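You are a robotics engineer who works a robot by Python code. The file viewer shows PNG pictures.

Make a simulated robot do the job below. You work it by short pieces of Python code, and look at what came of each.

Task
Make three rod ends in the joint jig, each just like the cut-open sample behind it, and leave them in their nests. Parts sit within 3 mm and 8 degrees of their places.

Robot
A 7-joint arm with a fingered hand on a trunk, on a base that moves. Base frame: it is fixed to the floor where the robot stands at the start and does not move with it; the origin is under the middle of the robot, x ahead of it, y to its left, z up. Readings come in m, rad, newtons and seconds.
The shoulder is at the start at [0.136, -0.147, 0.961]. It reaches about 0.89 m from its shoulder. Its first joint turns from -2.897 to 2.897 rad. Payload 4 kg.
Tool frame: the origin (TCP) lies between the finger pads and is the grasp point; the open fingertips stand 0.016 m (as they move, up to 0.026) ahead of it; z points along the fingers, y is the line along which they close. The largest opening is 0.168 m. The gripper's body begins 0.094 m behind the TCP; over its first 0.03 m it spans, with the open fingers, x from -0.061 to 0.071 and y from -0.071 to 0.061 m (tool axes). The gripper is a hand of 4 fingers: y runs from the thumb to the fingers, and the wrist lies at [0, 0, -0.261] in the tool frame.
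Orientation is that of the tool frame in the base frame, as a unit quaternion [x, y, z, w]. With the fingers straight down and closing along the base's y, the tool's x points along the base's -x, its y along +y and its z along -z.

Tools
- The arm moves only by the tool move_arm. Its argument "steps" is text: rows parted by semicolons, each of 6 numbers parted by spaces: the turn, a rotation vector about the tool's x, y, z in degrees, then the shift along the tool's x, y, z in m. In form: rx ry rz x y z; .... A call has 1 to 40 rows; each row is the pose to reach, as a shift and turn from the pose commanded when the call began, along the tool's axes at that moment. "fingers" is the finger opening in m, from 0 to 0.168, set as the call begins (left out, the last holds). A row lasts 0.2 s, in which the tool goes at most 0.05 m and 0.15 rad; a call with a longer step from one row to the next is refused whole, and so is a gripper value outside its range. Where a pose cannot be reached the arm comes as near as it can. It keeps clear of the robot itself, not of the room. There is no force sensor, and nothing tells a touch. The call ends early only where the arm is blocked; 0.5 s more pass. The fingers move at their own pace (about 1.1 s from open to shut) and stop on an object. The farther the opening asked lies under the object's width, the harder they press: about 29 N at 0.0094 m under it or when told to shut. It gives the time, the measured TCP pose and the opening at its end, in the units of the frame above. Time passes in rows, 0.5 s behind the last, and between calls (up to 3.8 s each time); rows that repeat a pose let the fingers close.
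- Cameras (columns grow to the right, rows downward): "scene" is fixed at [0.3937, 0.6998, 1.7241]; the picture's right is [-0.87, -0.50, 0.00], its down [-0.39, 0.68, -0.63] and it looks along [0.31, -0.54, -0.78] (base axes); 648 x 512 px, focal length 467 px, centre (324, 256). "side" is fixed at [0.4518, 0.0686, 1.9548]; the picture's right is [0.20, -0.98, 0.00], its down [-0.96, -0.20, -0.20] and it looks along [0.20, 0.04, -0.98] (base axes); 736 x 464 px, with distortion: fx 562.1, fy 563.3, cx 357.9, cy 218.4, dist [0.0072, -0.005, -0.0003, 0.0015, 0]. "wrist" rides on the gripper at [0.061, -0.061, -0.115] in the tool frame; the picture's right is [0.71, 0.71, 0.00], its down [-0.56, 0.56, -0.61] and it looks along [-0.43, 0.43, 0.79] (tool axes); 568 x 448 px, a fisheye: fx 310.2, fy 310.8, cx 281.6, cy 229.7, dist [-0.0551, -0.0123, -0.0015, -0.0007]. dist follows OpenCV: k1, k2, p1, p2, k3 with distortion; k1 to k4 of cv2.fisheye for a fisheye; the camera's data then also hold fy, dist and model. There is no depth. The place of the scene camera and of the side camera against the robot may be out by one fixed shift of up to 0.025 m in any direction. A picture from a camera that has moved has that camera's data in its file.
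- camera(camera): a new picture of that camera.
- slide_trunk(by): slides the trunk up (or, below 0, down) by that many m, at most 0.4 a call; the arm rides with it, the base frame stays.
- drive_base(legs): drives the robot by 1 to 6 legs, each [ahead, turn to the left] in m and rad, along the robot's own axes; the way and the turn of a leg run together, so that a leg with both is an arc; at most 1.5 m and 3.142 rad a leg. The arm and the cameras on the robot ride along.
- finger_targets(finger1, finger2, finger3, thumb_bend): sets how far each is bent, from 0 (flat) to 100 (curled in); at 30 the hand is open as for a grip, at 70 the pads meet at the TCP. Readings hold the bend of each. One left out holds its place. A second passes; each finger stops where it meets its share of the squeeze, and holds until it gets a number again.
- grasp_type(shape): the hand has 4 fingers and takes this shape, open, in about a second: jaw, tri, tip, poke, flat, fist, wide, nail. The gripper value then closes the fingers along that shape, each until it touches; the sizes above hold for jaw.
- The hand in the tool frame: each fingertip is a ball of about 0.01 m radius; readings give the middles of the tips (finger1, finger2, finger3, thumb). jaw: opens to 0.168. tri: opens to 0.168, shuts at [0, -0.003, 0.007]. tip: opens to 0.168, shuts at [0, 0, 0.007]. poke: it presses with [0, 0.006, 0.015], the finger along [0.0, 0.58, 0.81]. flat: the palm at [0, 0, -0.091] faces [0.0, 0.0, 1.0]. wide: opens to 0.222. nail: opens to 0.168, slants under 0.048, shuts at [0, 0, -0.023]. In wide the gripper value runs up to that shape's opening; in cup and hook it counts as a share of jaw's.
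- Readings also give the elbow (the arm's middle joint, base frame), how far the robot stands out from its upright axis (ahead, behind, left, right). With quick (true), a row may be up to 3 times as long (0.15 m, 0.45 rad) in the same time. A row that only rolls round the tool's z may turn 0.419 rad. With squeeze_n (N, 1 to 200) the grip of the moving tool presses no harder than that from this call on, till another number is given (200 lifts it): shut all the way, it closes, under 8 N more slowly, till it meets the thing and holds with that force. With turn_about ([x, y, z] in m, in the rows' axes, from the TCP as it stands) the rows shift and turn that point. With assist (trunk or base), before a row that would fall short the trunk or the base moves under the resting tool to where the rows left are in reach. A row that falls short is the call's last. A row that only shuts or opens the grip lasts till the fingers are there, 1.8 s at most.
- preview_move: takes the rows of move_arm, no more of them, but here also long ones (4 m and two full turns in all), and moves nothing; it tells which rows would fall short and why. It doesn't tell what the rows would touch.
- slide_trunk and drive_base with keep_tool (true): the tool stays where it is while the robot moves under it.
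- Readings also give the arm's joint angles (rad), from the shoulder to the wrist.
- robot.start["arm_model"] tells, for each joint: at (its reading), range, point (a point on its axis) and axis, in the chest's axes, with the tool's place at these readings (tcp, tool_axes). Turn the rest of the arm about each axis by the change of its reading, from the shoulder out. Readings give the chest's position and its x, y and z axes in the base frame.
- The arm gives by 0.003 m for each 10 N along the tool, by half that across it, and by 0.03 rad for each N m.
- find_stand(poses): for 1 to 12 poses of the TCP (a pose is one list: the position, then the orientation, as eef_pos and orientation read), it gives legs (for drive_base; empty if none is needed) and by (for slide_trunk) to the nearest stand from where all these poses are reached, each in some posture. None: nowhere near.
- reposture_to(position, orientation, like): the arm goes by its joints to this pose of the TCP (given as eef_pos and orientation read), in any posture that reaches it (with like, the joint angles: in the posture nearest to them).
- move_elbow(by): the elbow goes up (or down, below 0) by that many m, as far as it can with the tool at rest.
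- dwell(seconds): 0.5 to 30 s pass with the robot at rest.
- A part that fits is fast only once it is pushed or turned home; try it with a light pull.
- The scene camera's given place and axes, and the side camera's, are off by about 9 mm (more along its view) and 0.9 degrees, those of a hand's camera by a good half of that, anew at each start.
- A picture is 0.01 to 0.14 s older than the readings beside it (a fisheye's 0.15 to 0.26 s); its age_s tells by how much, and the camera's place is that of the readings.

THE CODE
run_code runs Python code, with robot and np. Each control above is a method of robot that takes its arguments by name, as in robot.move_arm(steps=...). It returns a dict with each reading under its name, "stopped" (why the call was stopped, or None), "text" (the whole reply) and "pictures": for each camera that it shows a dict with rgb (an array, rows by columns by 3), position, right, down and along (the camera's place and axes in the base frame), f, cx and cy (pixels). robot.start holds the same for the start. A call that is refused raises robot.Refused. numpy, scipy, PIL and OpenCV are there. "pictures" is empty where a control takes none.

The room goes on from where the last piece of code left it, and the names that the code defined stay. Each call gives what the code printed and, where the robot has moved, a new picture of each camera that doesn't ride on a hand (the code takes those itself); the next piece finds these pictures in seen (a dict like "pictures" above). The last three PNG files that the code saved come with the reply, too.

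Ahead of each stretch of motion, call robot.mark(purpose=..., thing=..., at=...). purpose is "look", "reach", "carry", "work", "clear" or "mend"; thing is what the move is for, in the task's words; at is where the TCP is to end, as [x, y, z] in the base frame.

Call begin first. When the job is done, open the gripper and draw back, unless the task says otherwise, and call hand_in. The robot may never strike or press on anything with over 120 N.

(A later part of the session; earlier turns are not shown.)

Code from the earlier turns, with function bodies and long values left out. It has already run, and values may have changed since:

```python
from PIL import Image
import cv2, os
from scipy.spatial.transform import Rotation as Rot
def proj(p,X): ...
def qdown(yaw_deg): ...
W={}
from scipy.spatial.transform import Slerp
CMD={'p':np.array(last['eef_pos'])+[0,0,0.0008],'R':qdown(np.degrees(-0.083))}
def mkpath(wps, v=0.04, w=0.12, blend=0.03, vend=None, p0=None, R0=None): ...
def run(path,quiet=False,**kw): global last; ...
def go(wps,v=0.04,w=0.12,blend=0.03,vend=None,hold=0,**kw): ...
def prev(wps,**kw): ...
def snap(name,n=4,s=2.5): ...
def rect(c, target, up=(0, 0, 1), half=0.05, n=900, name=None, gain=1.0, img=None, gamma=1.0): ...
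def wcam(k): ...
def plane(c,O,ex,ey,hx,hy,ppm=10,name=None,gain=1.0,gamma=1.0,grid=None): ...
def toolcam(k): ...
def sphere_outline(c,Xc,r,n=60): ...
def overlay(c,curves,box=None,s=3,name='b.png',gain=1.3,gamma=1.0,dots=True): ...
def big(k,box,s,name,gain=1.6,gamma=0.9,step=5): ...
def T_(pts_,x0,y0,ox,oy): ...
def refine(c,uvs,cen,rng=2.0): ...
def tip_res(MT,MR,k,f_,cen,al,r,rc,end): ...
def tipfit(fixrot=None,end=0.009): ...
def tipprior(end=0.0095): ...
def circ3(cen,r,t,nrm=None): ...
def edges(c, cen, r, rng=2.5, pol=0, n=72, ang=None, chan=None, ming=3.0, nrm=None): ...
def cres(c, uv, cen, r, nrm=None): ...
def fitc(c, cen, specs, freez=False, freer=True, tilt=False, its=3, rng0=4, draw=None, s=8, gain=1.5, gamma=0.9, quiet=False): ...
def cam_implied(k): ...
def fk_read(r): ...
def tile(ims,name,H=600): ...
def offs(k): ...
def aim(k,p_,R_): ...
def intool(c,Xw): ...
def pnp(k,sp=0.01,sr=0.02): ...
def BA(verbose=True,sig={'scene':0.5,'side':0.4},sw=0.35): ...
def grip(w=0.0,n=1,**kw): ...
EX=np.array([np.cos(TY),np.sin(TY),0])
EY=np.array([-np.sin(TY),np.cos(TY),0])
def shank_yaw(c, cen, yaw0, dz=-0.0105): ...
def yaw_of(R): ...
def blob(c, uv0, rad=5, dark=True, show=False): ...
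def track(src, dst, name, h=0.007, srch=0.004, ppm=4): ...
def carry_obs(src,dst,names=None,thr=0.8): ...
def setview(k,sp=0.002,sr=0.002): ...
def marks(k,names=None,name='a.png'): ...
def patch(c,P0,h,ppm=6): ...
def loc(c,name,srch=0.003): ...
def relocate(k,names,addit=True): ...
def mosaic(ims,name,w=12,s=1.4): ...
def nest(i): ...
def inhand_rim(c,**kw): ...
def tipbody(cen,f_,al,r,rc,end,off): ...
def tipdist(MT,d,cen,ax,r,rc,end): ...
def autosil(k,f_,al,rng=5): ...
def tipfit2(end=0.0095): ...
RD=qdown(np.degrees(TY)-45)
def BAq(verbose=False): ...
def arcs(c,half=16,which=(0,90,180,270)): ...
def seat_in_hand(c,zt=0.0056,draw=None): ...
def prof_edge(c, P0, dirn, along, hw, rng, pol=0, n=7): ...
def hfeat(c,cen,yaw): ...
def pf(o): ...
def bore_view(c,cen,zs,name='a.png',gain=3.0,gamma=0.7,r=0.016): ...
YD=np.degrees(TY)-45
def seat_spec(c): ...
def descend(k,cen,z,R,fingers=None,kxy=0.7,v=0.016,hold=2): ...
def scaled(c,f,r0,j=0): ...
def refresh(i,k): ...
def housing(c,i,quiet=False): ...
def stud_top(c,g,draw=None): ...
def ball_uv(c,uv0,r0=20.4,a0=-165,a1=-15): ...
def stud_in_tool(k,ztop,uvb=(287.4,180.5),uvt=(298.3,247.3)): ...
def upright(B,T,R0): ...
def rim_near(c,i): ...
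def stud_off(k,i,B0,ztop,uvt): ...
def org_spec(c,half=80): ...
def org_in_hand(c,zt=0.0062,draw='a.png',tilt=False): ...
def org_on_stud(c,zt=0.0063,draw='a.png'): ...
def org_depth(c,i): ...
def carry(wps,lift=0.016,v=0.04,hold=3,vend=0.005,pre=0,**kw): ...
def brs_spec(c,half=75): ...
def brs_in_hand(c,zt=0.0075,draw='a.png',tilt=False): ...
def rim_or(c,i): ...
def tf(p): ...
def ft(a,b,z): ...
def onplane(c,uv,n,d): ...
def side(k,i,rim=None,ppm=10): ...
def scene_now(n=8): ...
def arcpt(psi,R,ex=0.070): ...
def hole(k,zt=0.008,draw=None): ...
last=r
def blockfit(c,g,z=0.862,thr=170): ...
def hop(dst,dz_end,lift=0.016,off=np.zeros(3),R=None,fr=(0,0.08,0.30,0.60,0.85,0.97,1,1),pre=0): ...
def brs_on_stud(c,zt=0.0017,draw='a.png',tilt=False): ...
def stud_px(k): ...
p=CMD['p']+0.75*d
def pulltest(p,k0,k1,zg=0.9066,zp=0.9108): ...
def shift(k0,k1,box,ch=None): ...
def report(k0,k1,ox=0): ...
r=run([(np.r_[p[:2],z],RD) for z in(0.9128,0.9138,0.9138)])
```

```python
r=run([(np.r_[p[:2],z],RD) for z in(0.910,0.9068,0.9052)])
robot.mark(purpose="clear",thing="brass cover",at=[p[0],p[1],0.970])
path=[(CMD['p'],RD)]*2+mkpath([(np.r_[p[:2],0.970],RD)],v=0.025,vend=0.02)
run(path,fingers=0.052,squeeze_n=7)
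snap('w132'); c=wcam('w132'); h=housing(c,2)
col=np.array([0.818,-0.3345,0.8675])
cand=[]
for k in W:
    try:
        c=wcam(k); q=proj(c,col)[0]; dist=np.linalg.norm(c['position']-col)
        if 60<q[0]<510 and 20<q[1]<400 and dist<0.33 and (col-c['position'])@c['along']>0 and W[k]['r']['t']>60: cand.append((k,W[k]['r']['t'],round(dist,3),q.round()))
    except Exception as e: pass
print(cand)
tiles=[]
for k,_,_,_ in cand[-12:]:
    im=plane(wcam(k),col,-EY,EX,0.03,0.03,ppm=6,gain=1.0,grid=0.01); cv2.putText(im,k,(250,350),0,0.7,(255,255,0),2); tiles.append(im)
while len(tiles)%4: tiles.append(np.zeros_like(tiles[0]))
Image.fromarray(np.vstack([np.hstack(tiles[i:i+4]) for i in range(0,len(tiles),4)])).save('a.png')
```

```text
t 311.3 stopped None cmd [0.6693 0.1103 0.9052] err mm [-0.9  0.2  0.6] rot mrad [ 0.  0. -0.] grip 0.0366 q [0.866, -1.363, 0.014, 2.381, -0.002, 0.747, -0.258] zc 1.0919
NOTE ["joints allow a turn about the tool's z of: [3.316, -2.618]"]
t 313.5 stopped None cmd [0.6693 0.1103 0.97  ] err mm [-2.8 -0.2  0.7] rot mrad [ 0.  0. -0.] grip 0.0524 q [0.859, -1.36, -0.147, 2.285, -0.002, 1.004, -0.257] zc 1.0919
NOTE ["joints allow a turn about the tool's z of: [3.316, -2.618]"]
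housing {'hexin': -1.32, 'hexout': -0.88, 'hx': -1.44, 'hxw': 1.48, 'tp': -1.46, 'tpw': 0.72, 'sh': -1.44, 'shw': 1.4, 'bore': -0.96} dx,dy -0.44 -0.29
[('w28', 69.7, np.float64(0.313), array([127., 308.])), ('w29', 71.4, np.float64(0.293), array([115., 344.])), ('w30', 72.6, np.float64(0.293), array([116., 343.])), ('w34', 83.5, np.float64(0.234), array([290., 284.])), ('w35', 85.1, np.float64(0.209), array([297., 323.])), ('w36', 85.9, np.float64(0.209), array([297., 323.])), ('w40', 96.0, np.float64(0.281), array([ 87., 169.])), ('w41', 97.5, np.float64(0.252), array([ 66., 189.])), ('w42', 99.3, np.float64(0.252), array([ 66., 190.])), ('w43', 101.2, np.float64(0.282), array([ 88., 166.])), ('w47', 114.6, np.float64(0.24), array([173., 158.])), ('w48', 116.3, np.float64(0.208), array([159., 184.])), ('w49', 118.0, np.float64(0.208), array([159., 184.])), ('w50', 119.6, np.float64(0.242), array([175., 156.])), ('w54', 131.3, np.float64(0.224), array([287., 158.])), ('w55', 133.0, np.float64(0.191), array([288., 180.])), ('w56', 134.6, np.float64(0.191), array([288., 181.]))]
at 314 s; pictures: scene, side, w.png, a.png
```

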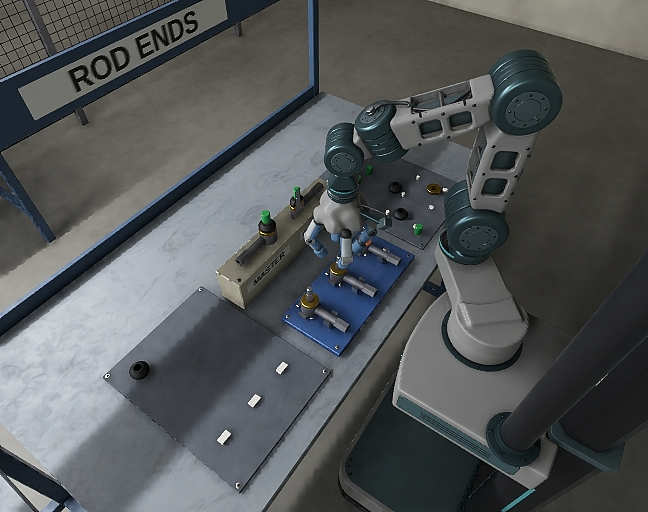

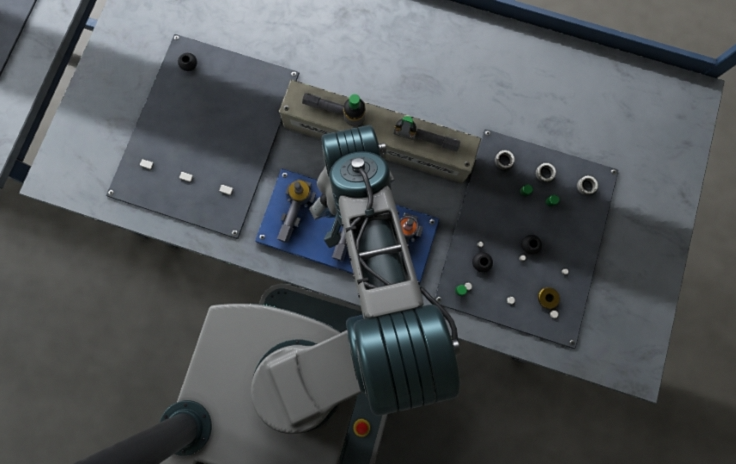

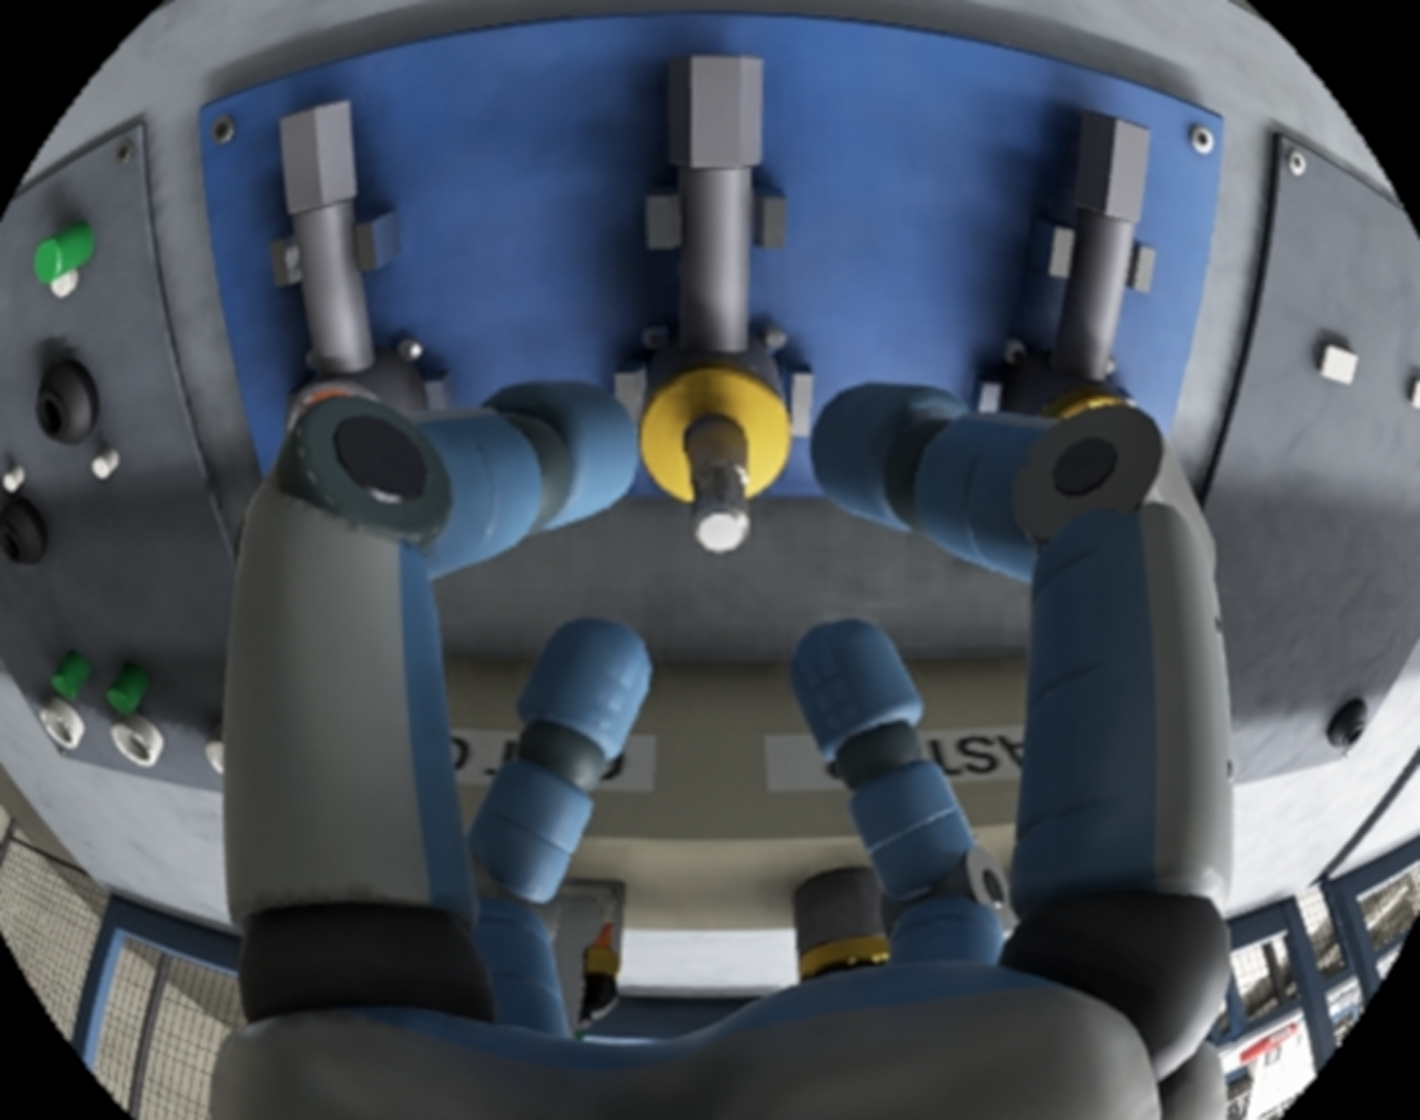

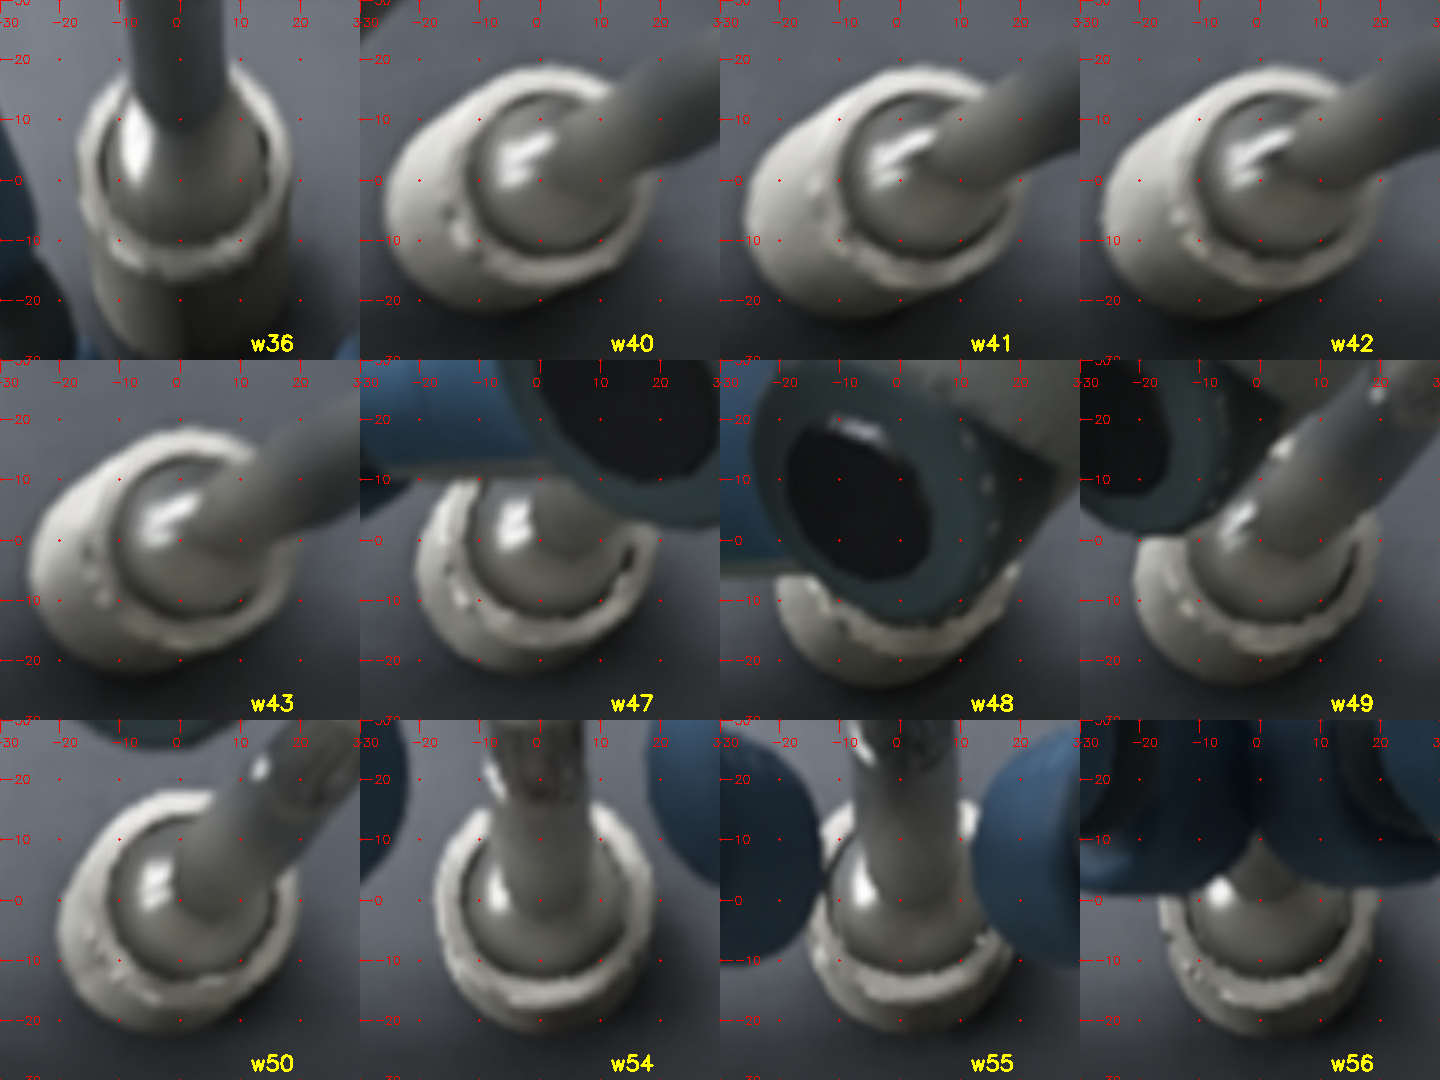

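```python
rays=[]
for k in('w35','w36','w40','w42','w43','w50','w54','w55'):
    c=wcam(k); d=col-c['position']; a=np.degrees(np.arctan2(d[1],d[0]))
    f=fitc(c,col+[0,0,0.001],[dict(r=0.0172,pol=-1,ang=[(a+35,a+85),(a-85,a-35)]),dict(r=0.0140,pol=1,ang=[(a+30,a+100),(a-100,a-30)])],rng0=3,its=4,freer=False,quiet=True)
    v=f['cen']-c['position']; rays.append((c['position'],v/np.linalg.norm(v))); print(k,f['cen'])
A=sum(np.eye(3)-np.outer(v,v) for _,v in rays); b=sum((np.eye(3)-np.outer(v,v))@o for o,v in rays); cc_=np.linalg.solve(A,b); print(cc_,[round(np.linalg.norm(np.cross(cc_-o,v))*1000,1) for o,v in rays])
b3=np.array([0.5818,-0.2911,0.8655]); R3=qdown(YD+25)
wps=[([0.655,0.0,0.980],RD),([0.61,-0.18,0.965],Slerp([0,1],Rot.concatenate([RD,R3]))(0.7)),(np.r_[b3[:2],0.925],R3),(np.r_[b3[:2],0.902],R3)]
print(prev(wps)[:300])
cs=scene_now(); 
r_=robot.camera(camera='side')['pictures']['side']
Image.fromarray(np.hstack([plane(cs,[0.60,-0.27,0.8615],-EY,EX,0.08,0.08,ppm=5,gain=1.3,grid=0.02),plane(wcam('w34'),[0.60,-0.27,0.8615],-EY,EX,0.08,0.08,ppm=5,gain=1.3,grid=0.02)])).save('a.png')
```

```text
w35 [ 0.8199 -0.3355  0.8685]
w36 [ 0.82   -0.3355  0.8685]
w40 [ 0.8183 -0.3359  0.8685]
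w42 [ 0.818  -0.3374  0.8685]
w43 [ 0.8178 -0.3364  0.8685]
w50 [ 0.8181 -0.3364  0.8685]
w54 [ 0.8188 -0.3353  0.8685]
w55 [ 0.8193 -0.3364  0.8685]
[ 0.8178 -0.3355  0.8699] [np.float64(0.1), np.float64(0.2), np.float64(0.7), np.float64(0.5), np.float64(0.5), np.float64(0.4), np.float64(0.4), np.float64(1.0)]
every row is in reach
fingertips at the last pose, as now bent (base frame): [[0.55, -0.276, 0.895], [0.598, -0.259, 0.895], [0.613, -0.307, 0.895], [0.567, -0.323, 0.895]]
at 314 s; pictures: scene, side, a.png
```

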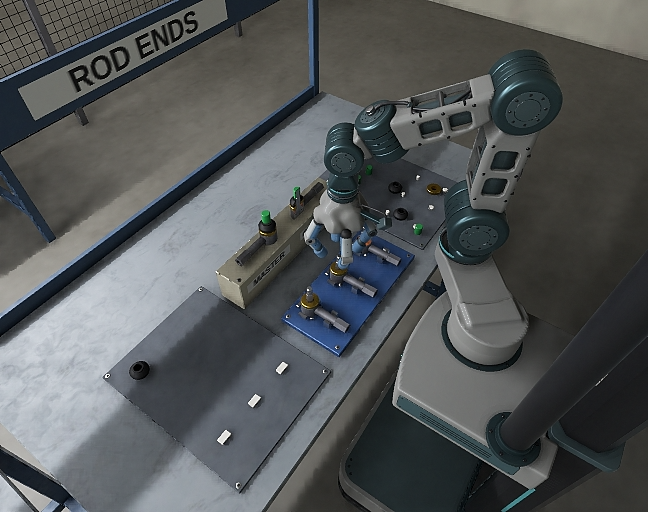

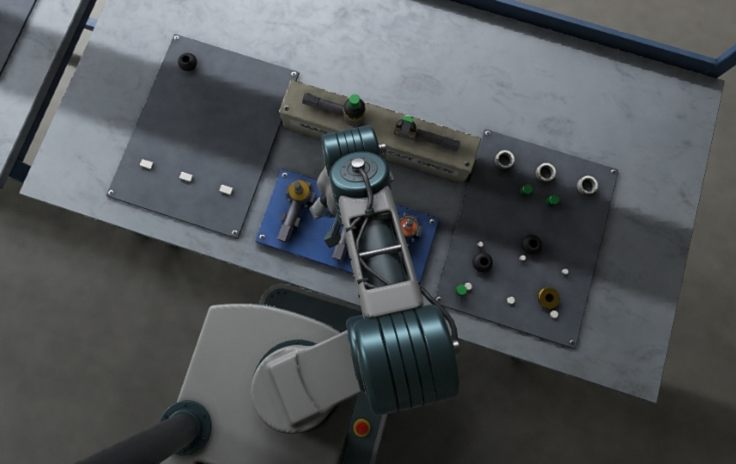

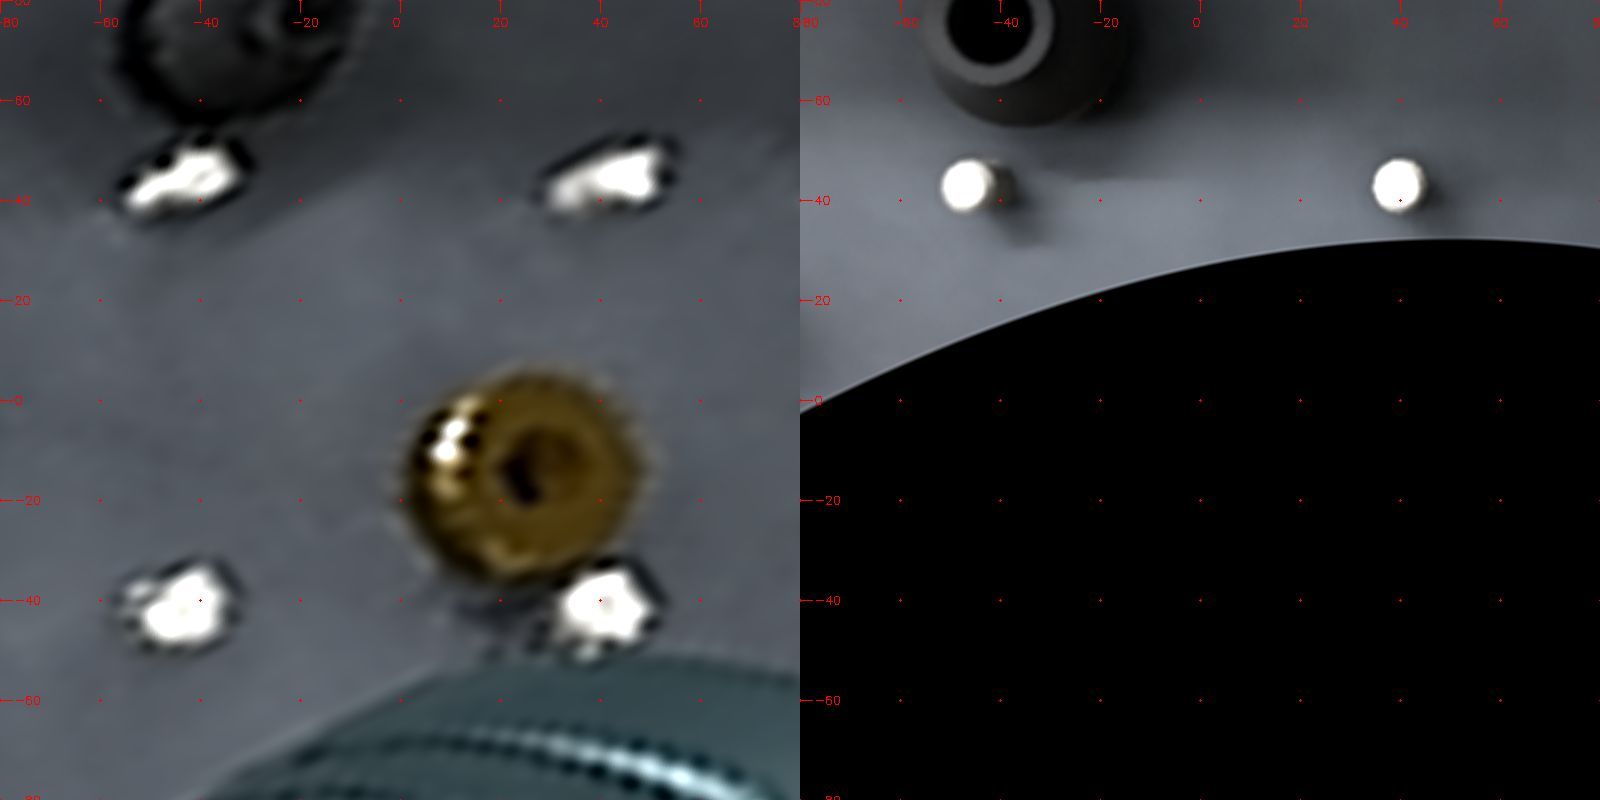

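```python
col=np.array([0.8178,-0.3355,0.870]); R3=qdown(YD+34)
wps=[([0.655,0.0,0.980],Slerp([0,1],Rot.concatenate([RD,R3]))(0.2)),([0.61,-0.18,0.960],Slerp([0,1],Rot.concatenate([RD,R3]))(0.75)),(np.r_[b3[:2],0.925],R3),(np.r_[b3[:2],0.902],R3)]
t_=prev(wps+[(np.r_[b3[:2],0.8735],R3),(np.r_[col[:2],0.9],R3)]); print(t_[:300])
if t_.startswith('every row'):
    robot.mark(purpose="reach",thing="brass cover",at=[b3[0],b3[1],0.8735])
    go(wps,v=0.045,vend=0.005,hold=2)
    snap('w133'); c=wcam('w133')
    f=fitc(c,b3,brs_spec(c),rng0=6,its=4,draw='a.png'); print(offs('w133')[0])
```

```text
every row is in reach
fingertips at the last pose, as now bent (base frame): [[0.784, -0.325, 0.893], [0.829, -0.301, 0.893], [0.852, -0.346, 0.893], [0.808, -0.369, 0.893]]
t 317.2 stopped None cmd [ 0.5818 -0.2911  0.902 ] err mm [ 1.1 -1.9 -0.4] rot mrad [1. 4. 5.] grip 0.0524 q [1.545, -0.829, 0.375, 1.904, 0.003, 0.864, -2.075] zc 1.0919
NOTE ["joints allow a turn about the tool's z of: [5.411, -0.873]"]
centre [ 0.5816 -0.2921  0.8655] r mm [19.36  8.06] tilt deg [-0. -0.] n 102 inl 102 med 0.07
[ 0.0004 -0.0013 -0.0008]
at 317 s; pictures: scene, side, w.png, a.png
```

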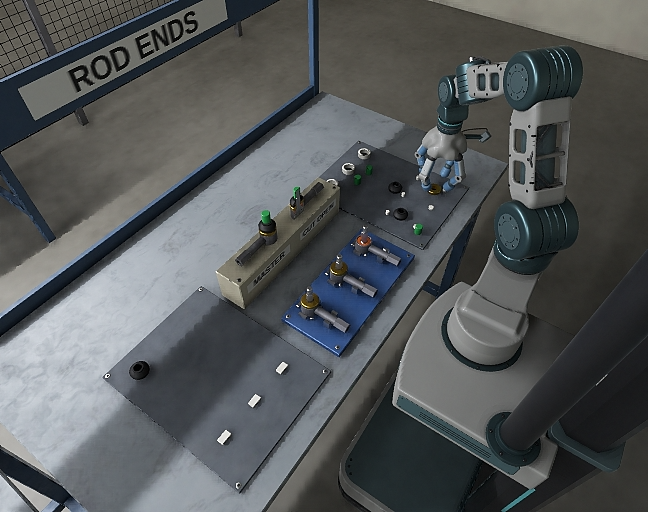

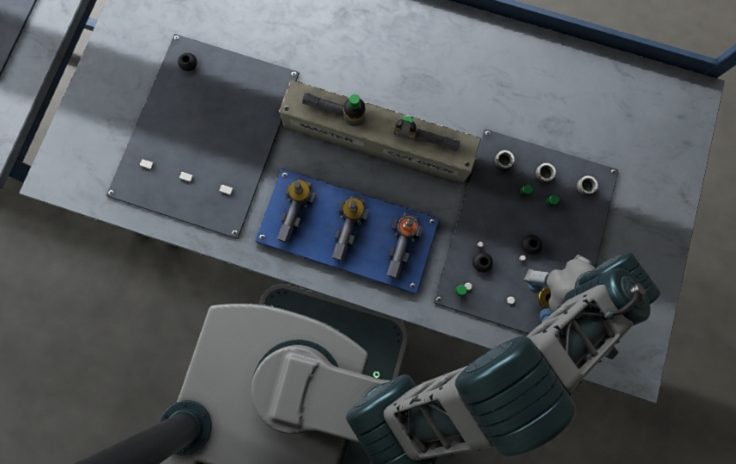

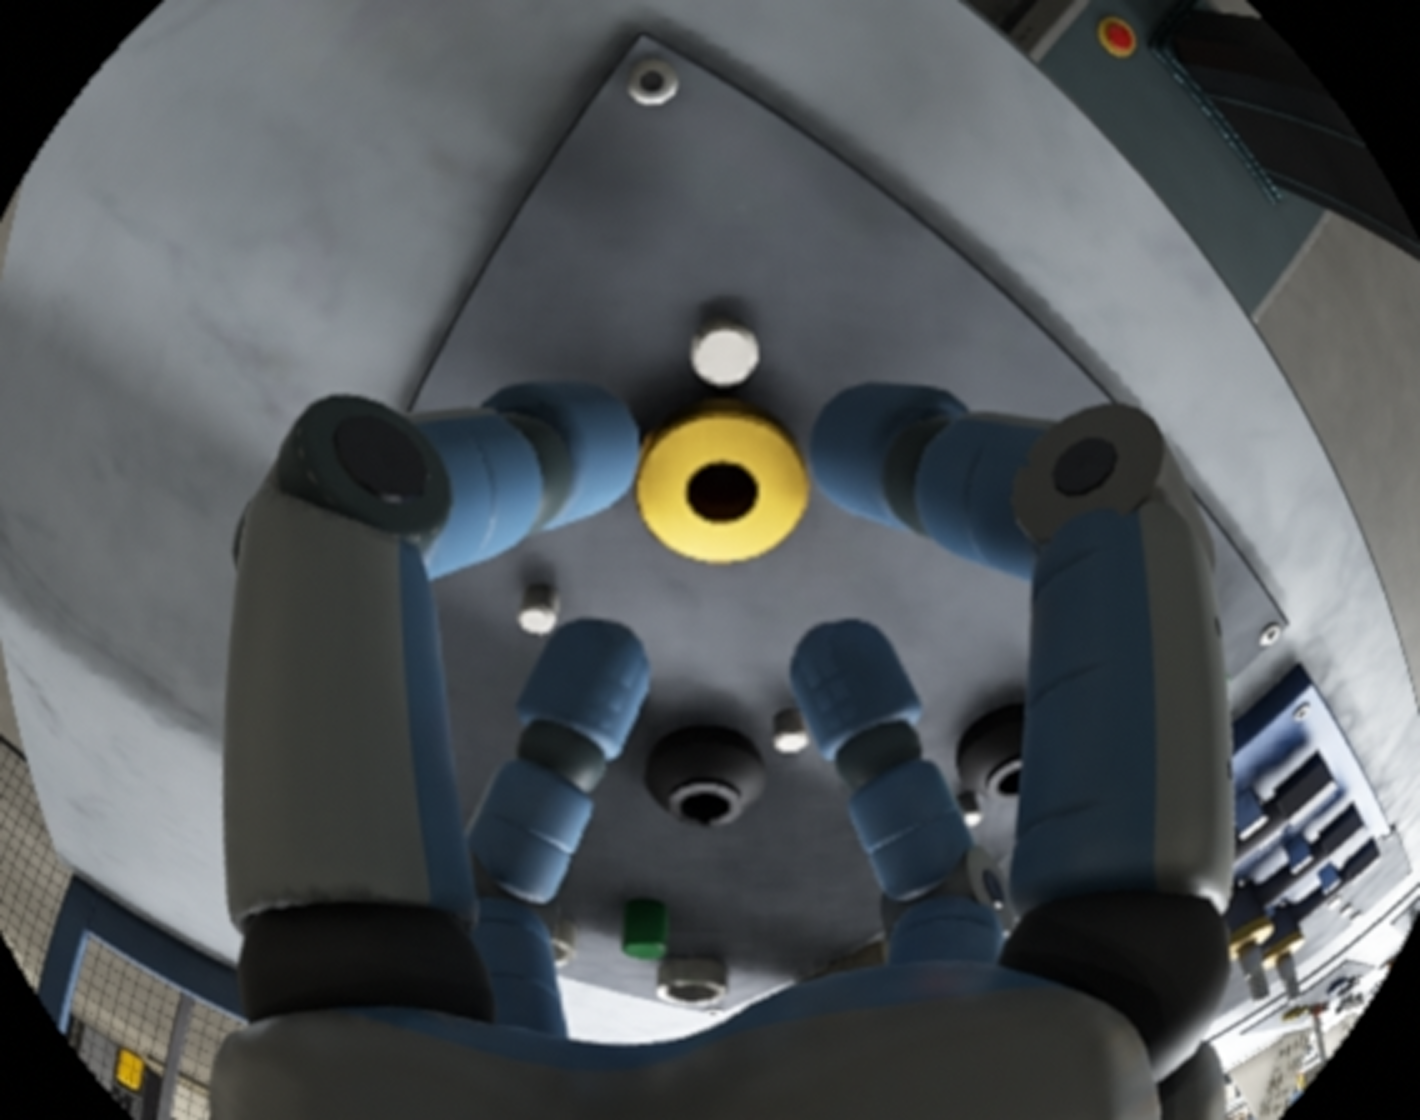

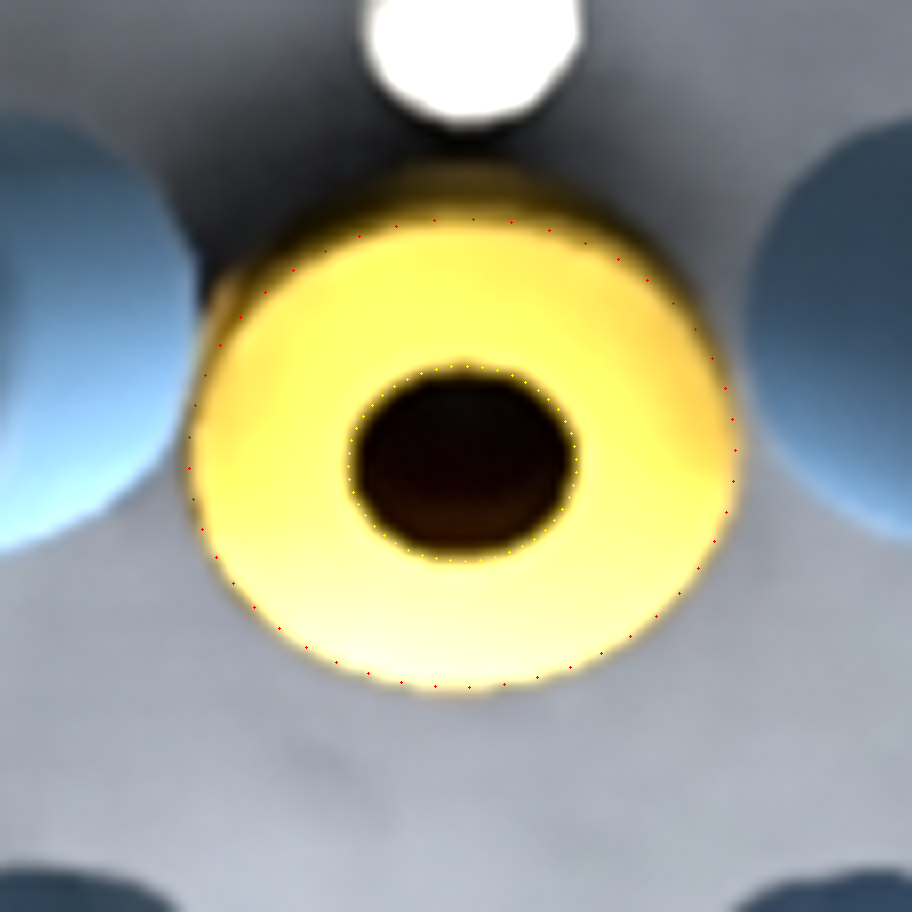

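```python
b3=f['cen'].copy()
descend('w133',b3,0.8726,R3,hold=2)
snap('w134'); c=wcam('w134')
f=fitc(c,b3,brs_spec(c),rng0=5,its=4,draw='a.png'); print('in tool',(intool(c,f['cen'])*1000).round(2),offs('w134')[0]); print(last['fingertips'])
for k in('w54','w55','w34','w35'): print(k,offs(k)[0])
```

```text
t 318.7 stopped None cmd [ 0.5813 -0.2912  0.8726] err mm [-0.5 -1.1  1. ] rot mrad [1. 4. 5.] grip 0.0524 q [1.543, -0.824, 0.436, 1.929, 0.002, 0.78, -2.075] zc 1.0919
NOTE ["joints allow a turn about the tool's z of: [5.411, -0.873]"]
centre [ 0.5808 -0.2911  0.8655] r mm [19.9   8.15] tilt deg [-0. -0.] n 102 inl 100 med 0.10
in tool [0.31 0.77 8.66] [-0.0004 -0.0008  0.0016]
[[0.0361, -0.0004, 0.0081], [-0.0008, 0.0358, 0.0069], [-0.0345, -0.0003, 0.0067], [0.0003, -0.0352, 0.0064]]
w54 [-0.0006 -0.0007 -0.0001]
w55 [ 0.0009 -0.0008 -0.0004]
w34 [-0.      0.0015 -0.0013]
w35 [ 0.0006 -0.0003  0.0004]
at 319 s; pictures: scene, side, w.png, a.png
```

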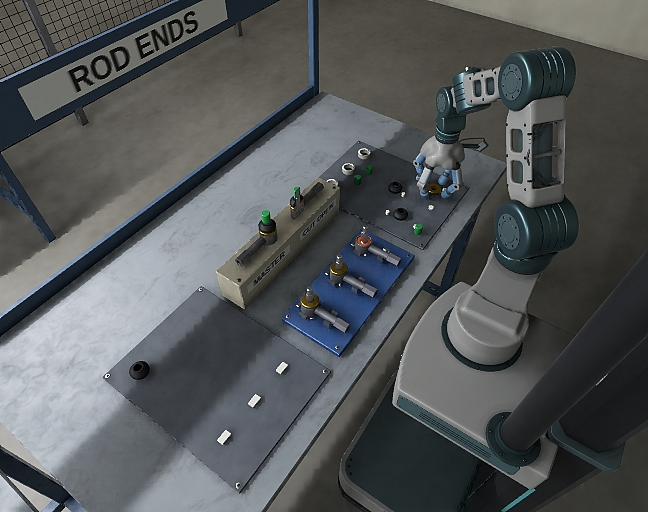

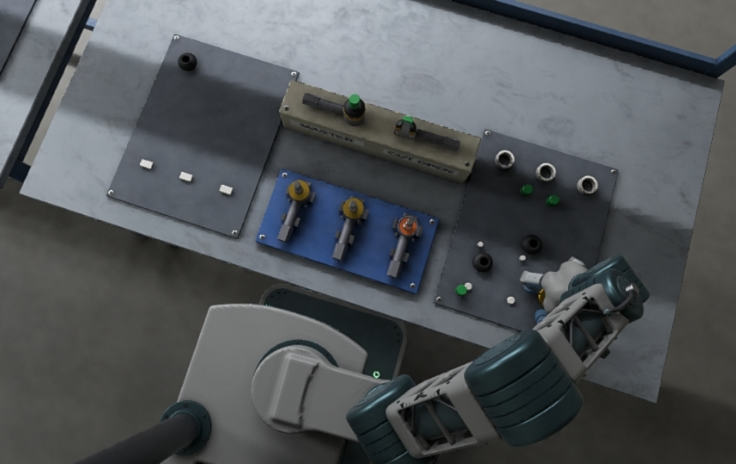

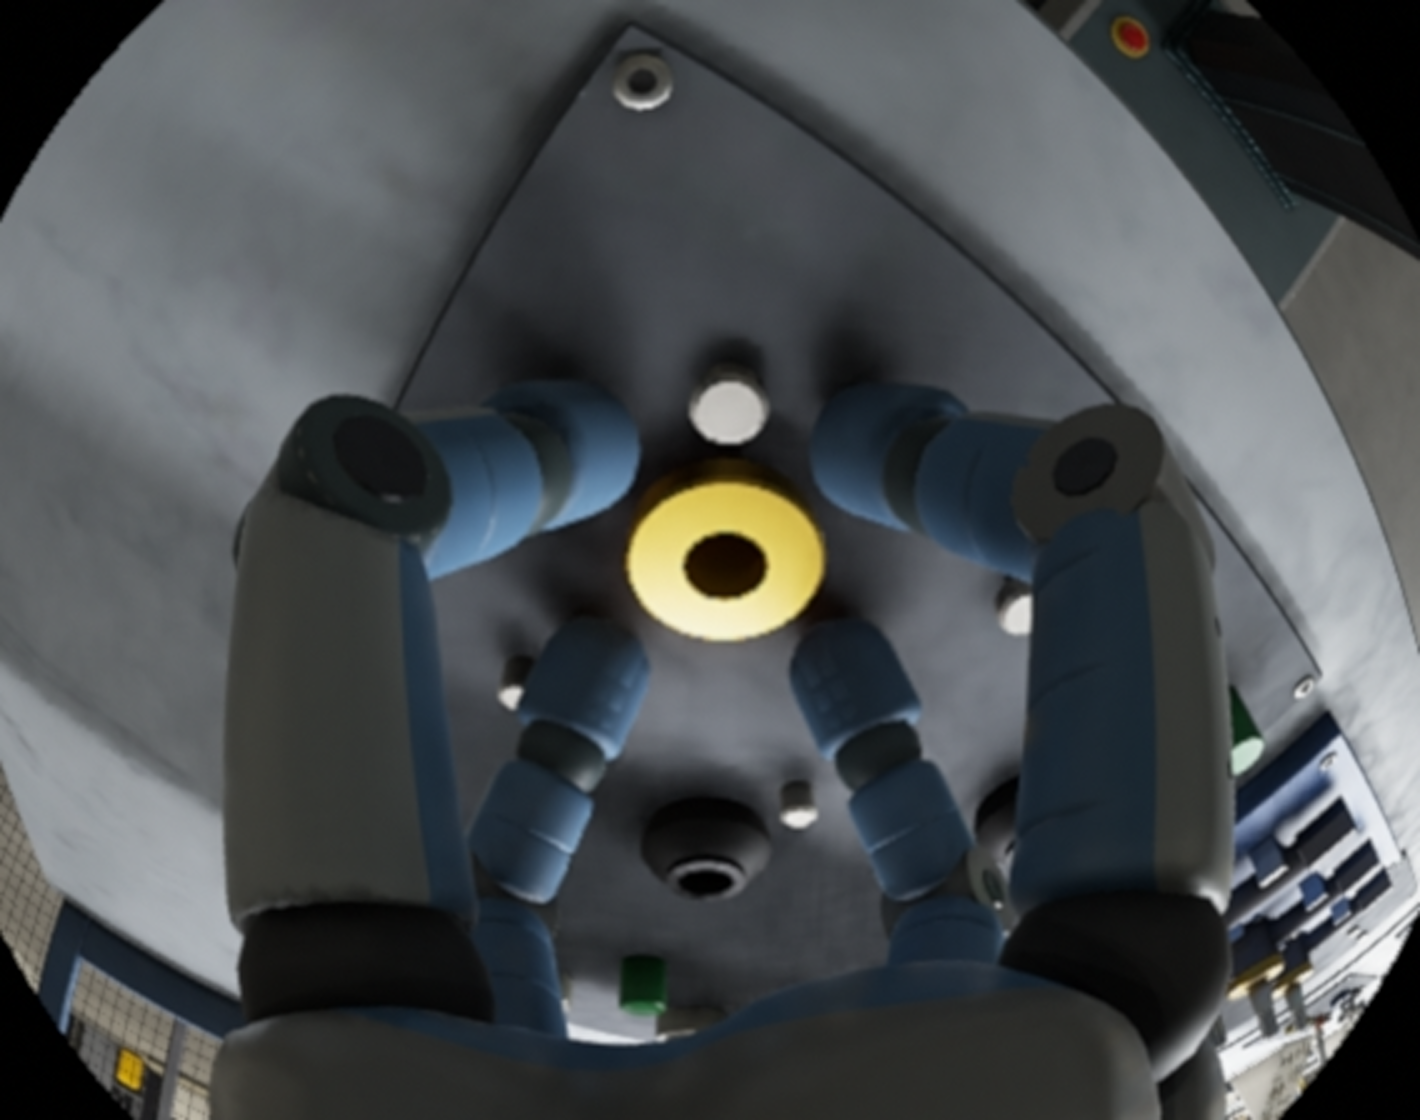

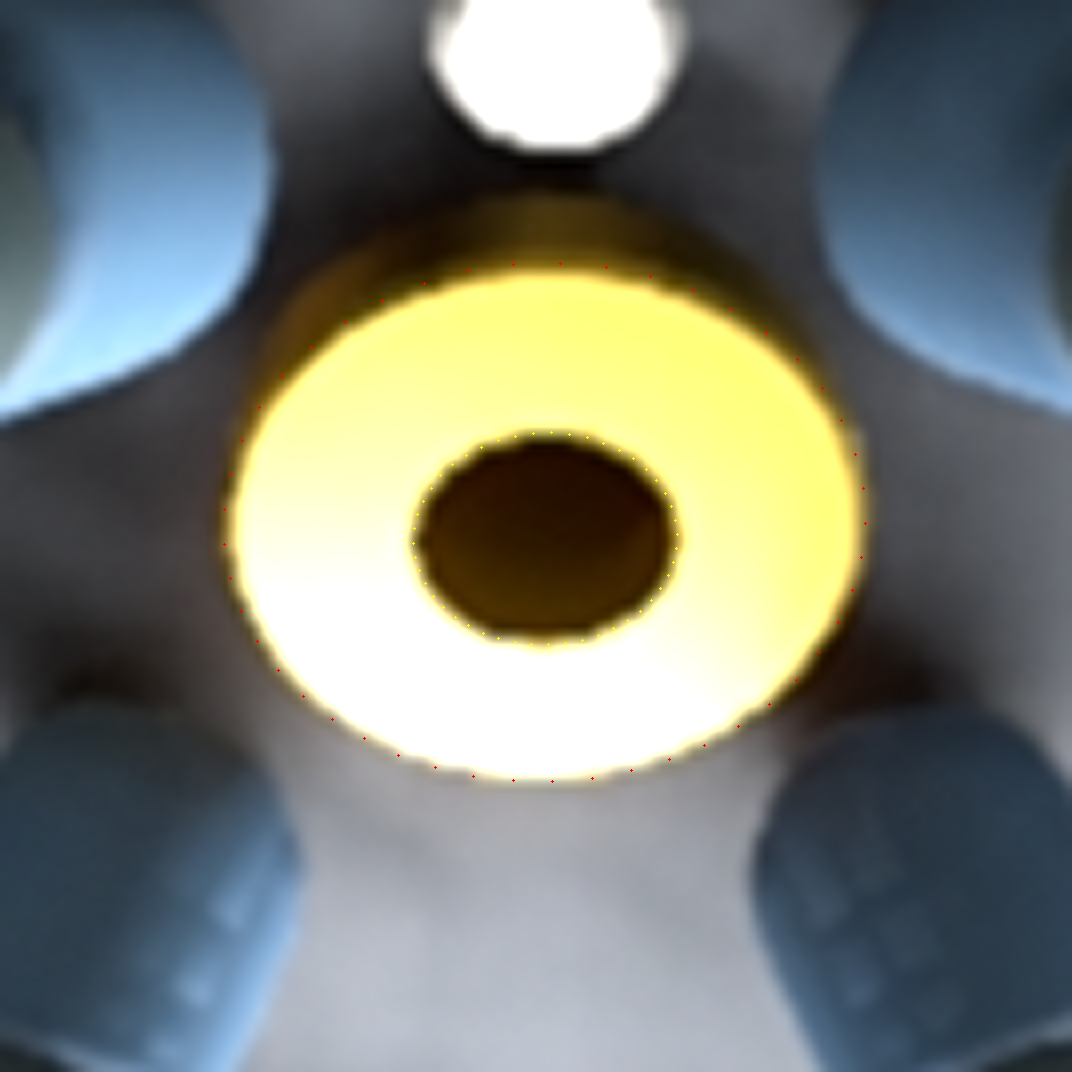

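```python
robot.mark(purpose="carry",thing="brass cover",at=[col[0],col[1],0.888])
pp=np.r_[CMD['p'][:2],0.8721]
r=run([(pp,R3)]*3,fingers=0.0,squeeze_n=7); print(r['fingertips'])
T=np.array(r['fingertips']); wd=(T[0,0]-T[2,0]+T[1,1]-T[3,1])/2; mid=np.array([(T[0,0]+T[2,0])/2,(T[1,1]+T[3,1])/2,0]); print(wd,mid)
if 0.050<wd<0.060:
    off=np.array([0.0003,-0.0004,0])+0.6*R3.apply(mid); d=np.r_[col[:2]-off[:2]-pp[:2],0]
    path=[(pp+d*f_+[0,0,z_],R3) for f_,z_ in zip((0,0.03,0.15,0.34,0.54,0.73,0.89,0.975,1,1,1),(0.008,0.019,0.026,0.029,0.029,0.029,0.028,0.024,0.019,0.0149,0.0149))]
    r=run(path); print(r['fingertips'])
snap('w135'); c=wcam('w135'); f=brs_in_hand(c,zt=0.008,tilt=True); print(offs('w135')[0], f['cen']-col)
```

```text
t 320.1 stopped None cmd [ 0.5813 -0.2912  0.8721] err mm [-0.4 -0.8  1. ] rot mrad [3. 4. 5.] grip 0.0357 q [1.543, -0.824, 0.438, 1.927, 0.0, 0.78, -2.075] zc 1.0918
NOTE ["joints allow a turn about the tool's z of: [5.411, -0.873]"]
[[0.0265, -0.0004, 0.0059], [0.0004, 0.0264, 0.0061], [-0.0257, 0.0002, 0.0058], [-0.0004, -0.026, 0.0056]]
0.0523 [0.0004 0.0002 0.    ]
t 322.5 stopped None cmd [ 0.8177 -0.3353  0.887 ] err mm [ 0.4  0.5 -0.5] rot mrad [-1.  4.  5.] grip 0.0358 q [0.986, -0.387, 0.983, 0.916, 0.009, 1.246, -1.963] zc 1.0919
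NOTE ["joints allow a turn about the tool's z of: [5.061, -1.047]"]
[[0.0265, -0.0004, 0.0059], [0.0004, 0.0264, 0.0061], [-0.0257, 0.0002, 0.0058], [-0.0004, -0.026, 0.0056]]
centre [ 0.8173 -0.3341  0.8787] r mm [19.88 19.72  8.27] tilt deg [-0.   0.8] n 86 inl 78 med 0.10
in tool [0.44 0.26 8.  ]
[-0.      0.0008 -0.0003] [-0.0005  0.0014  0.0087]
at 323 s; pictures: scene, side, w.png, a.png
```

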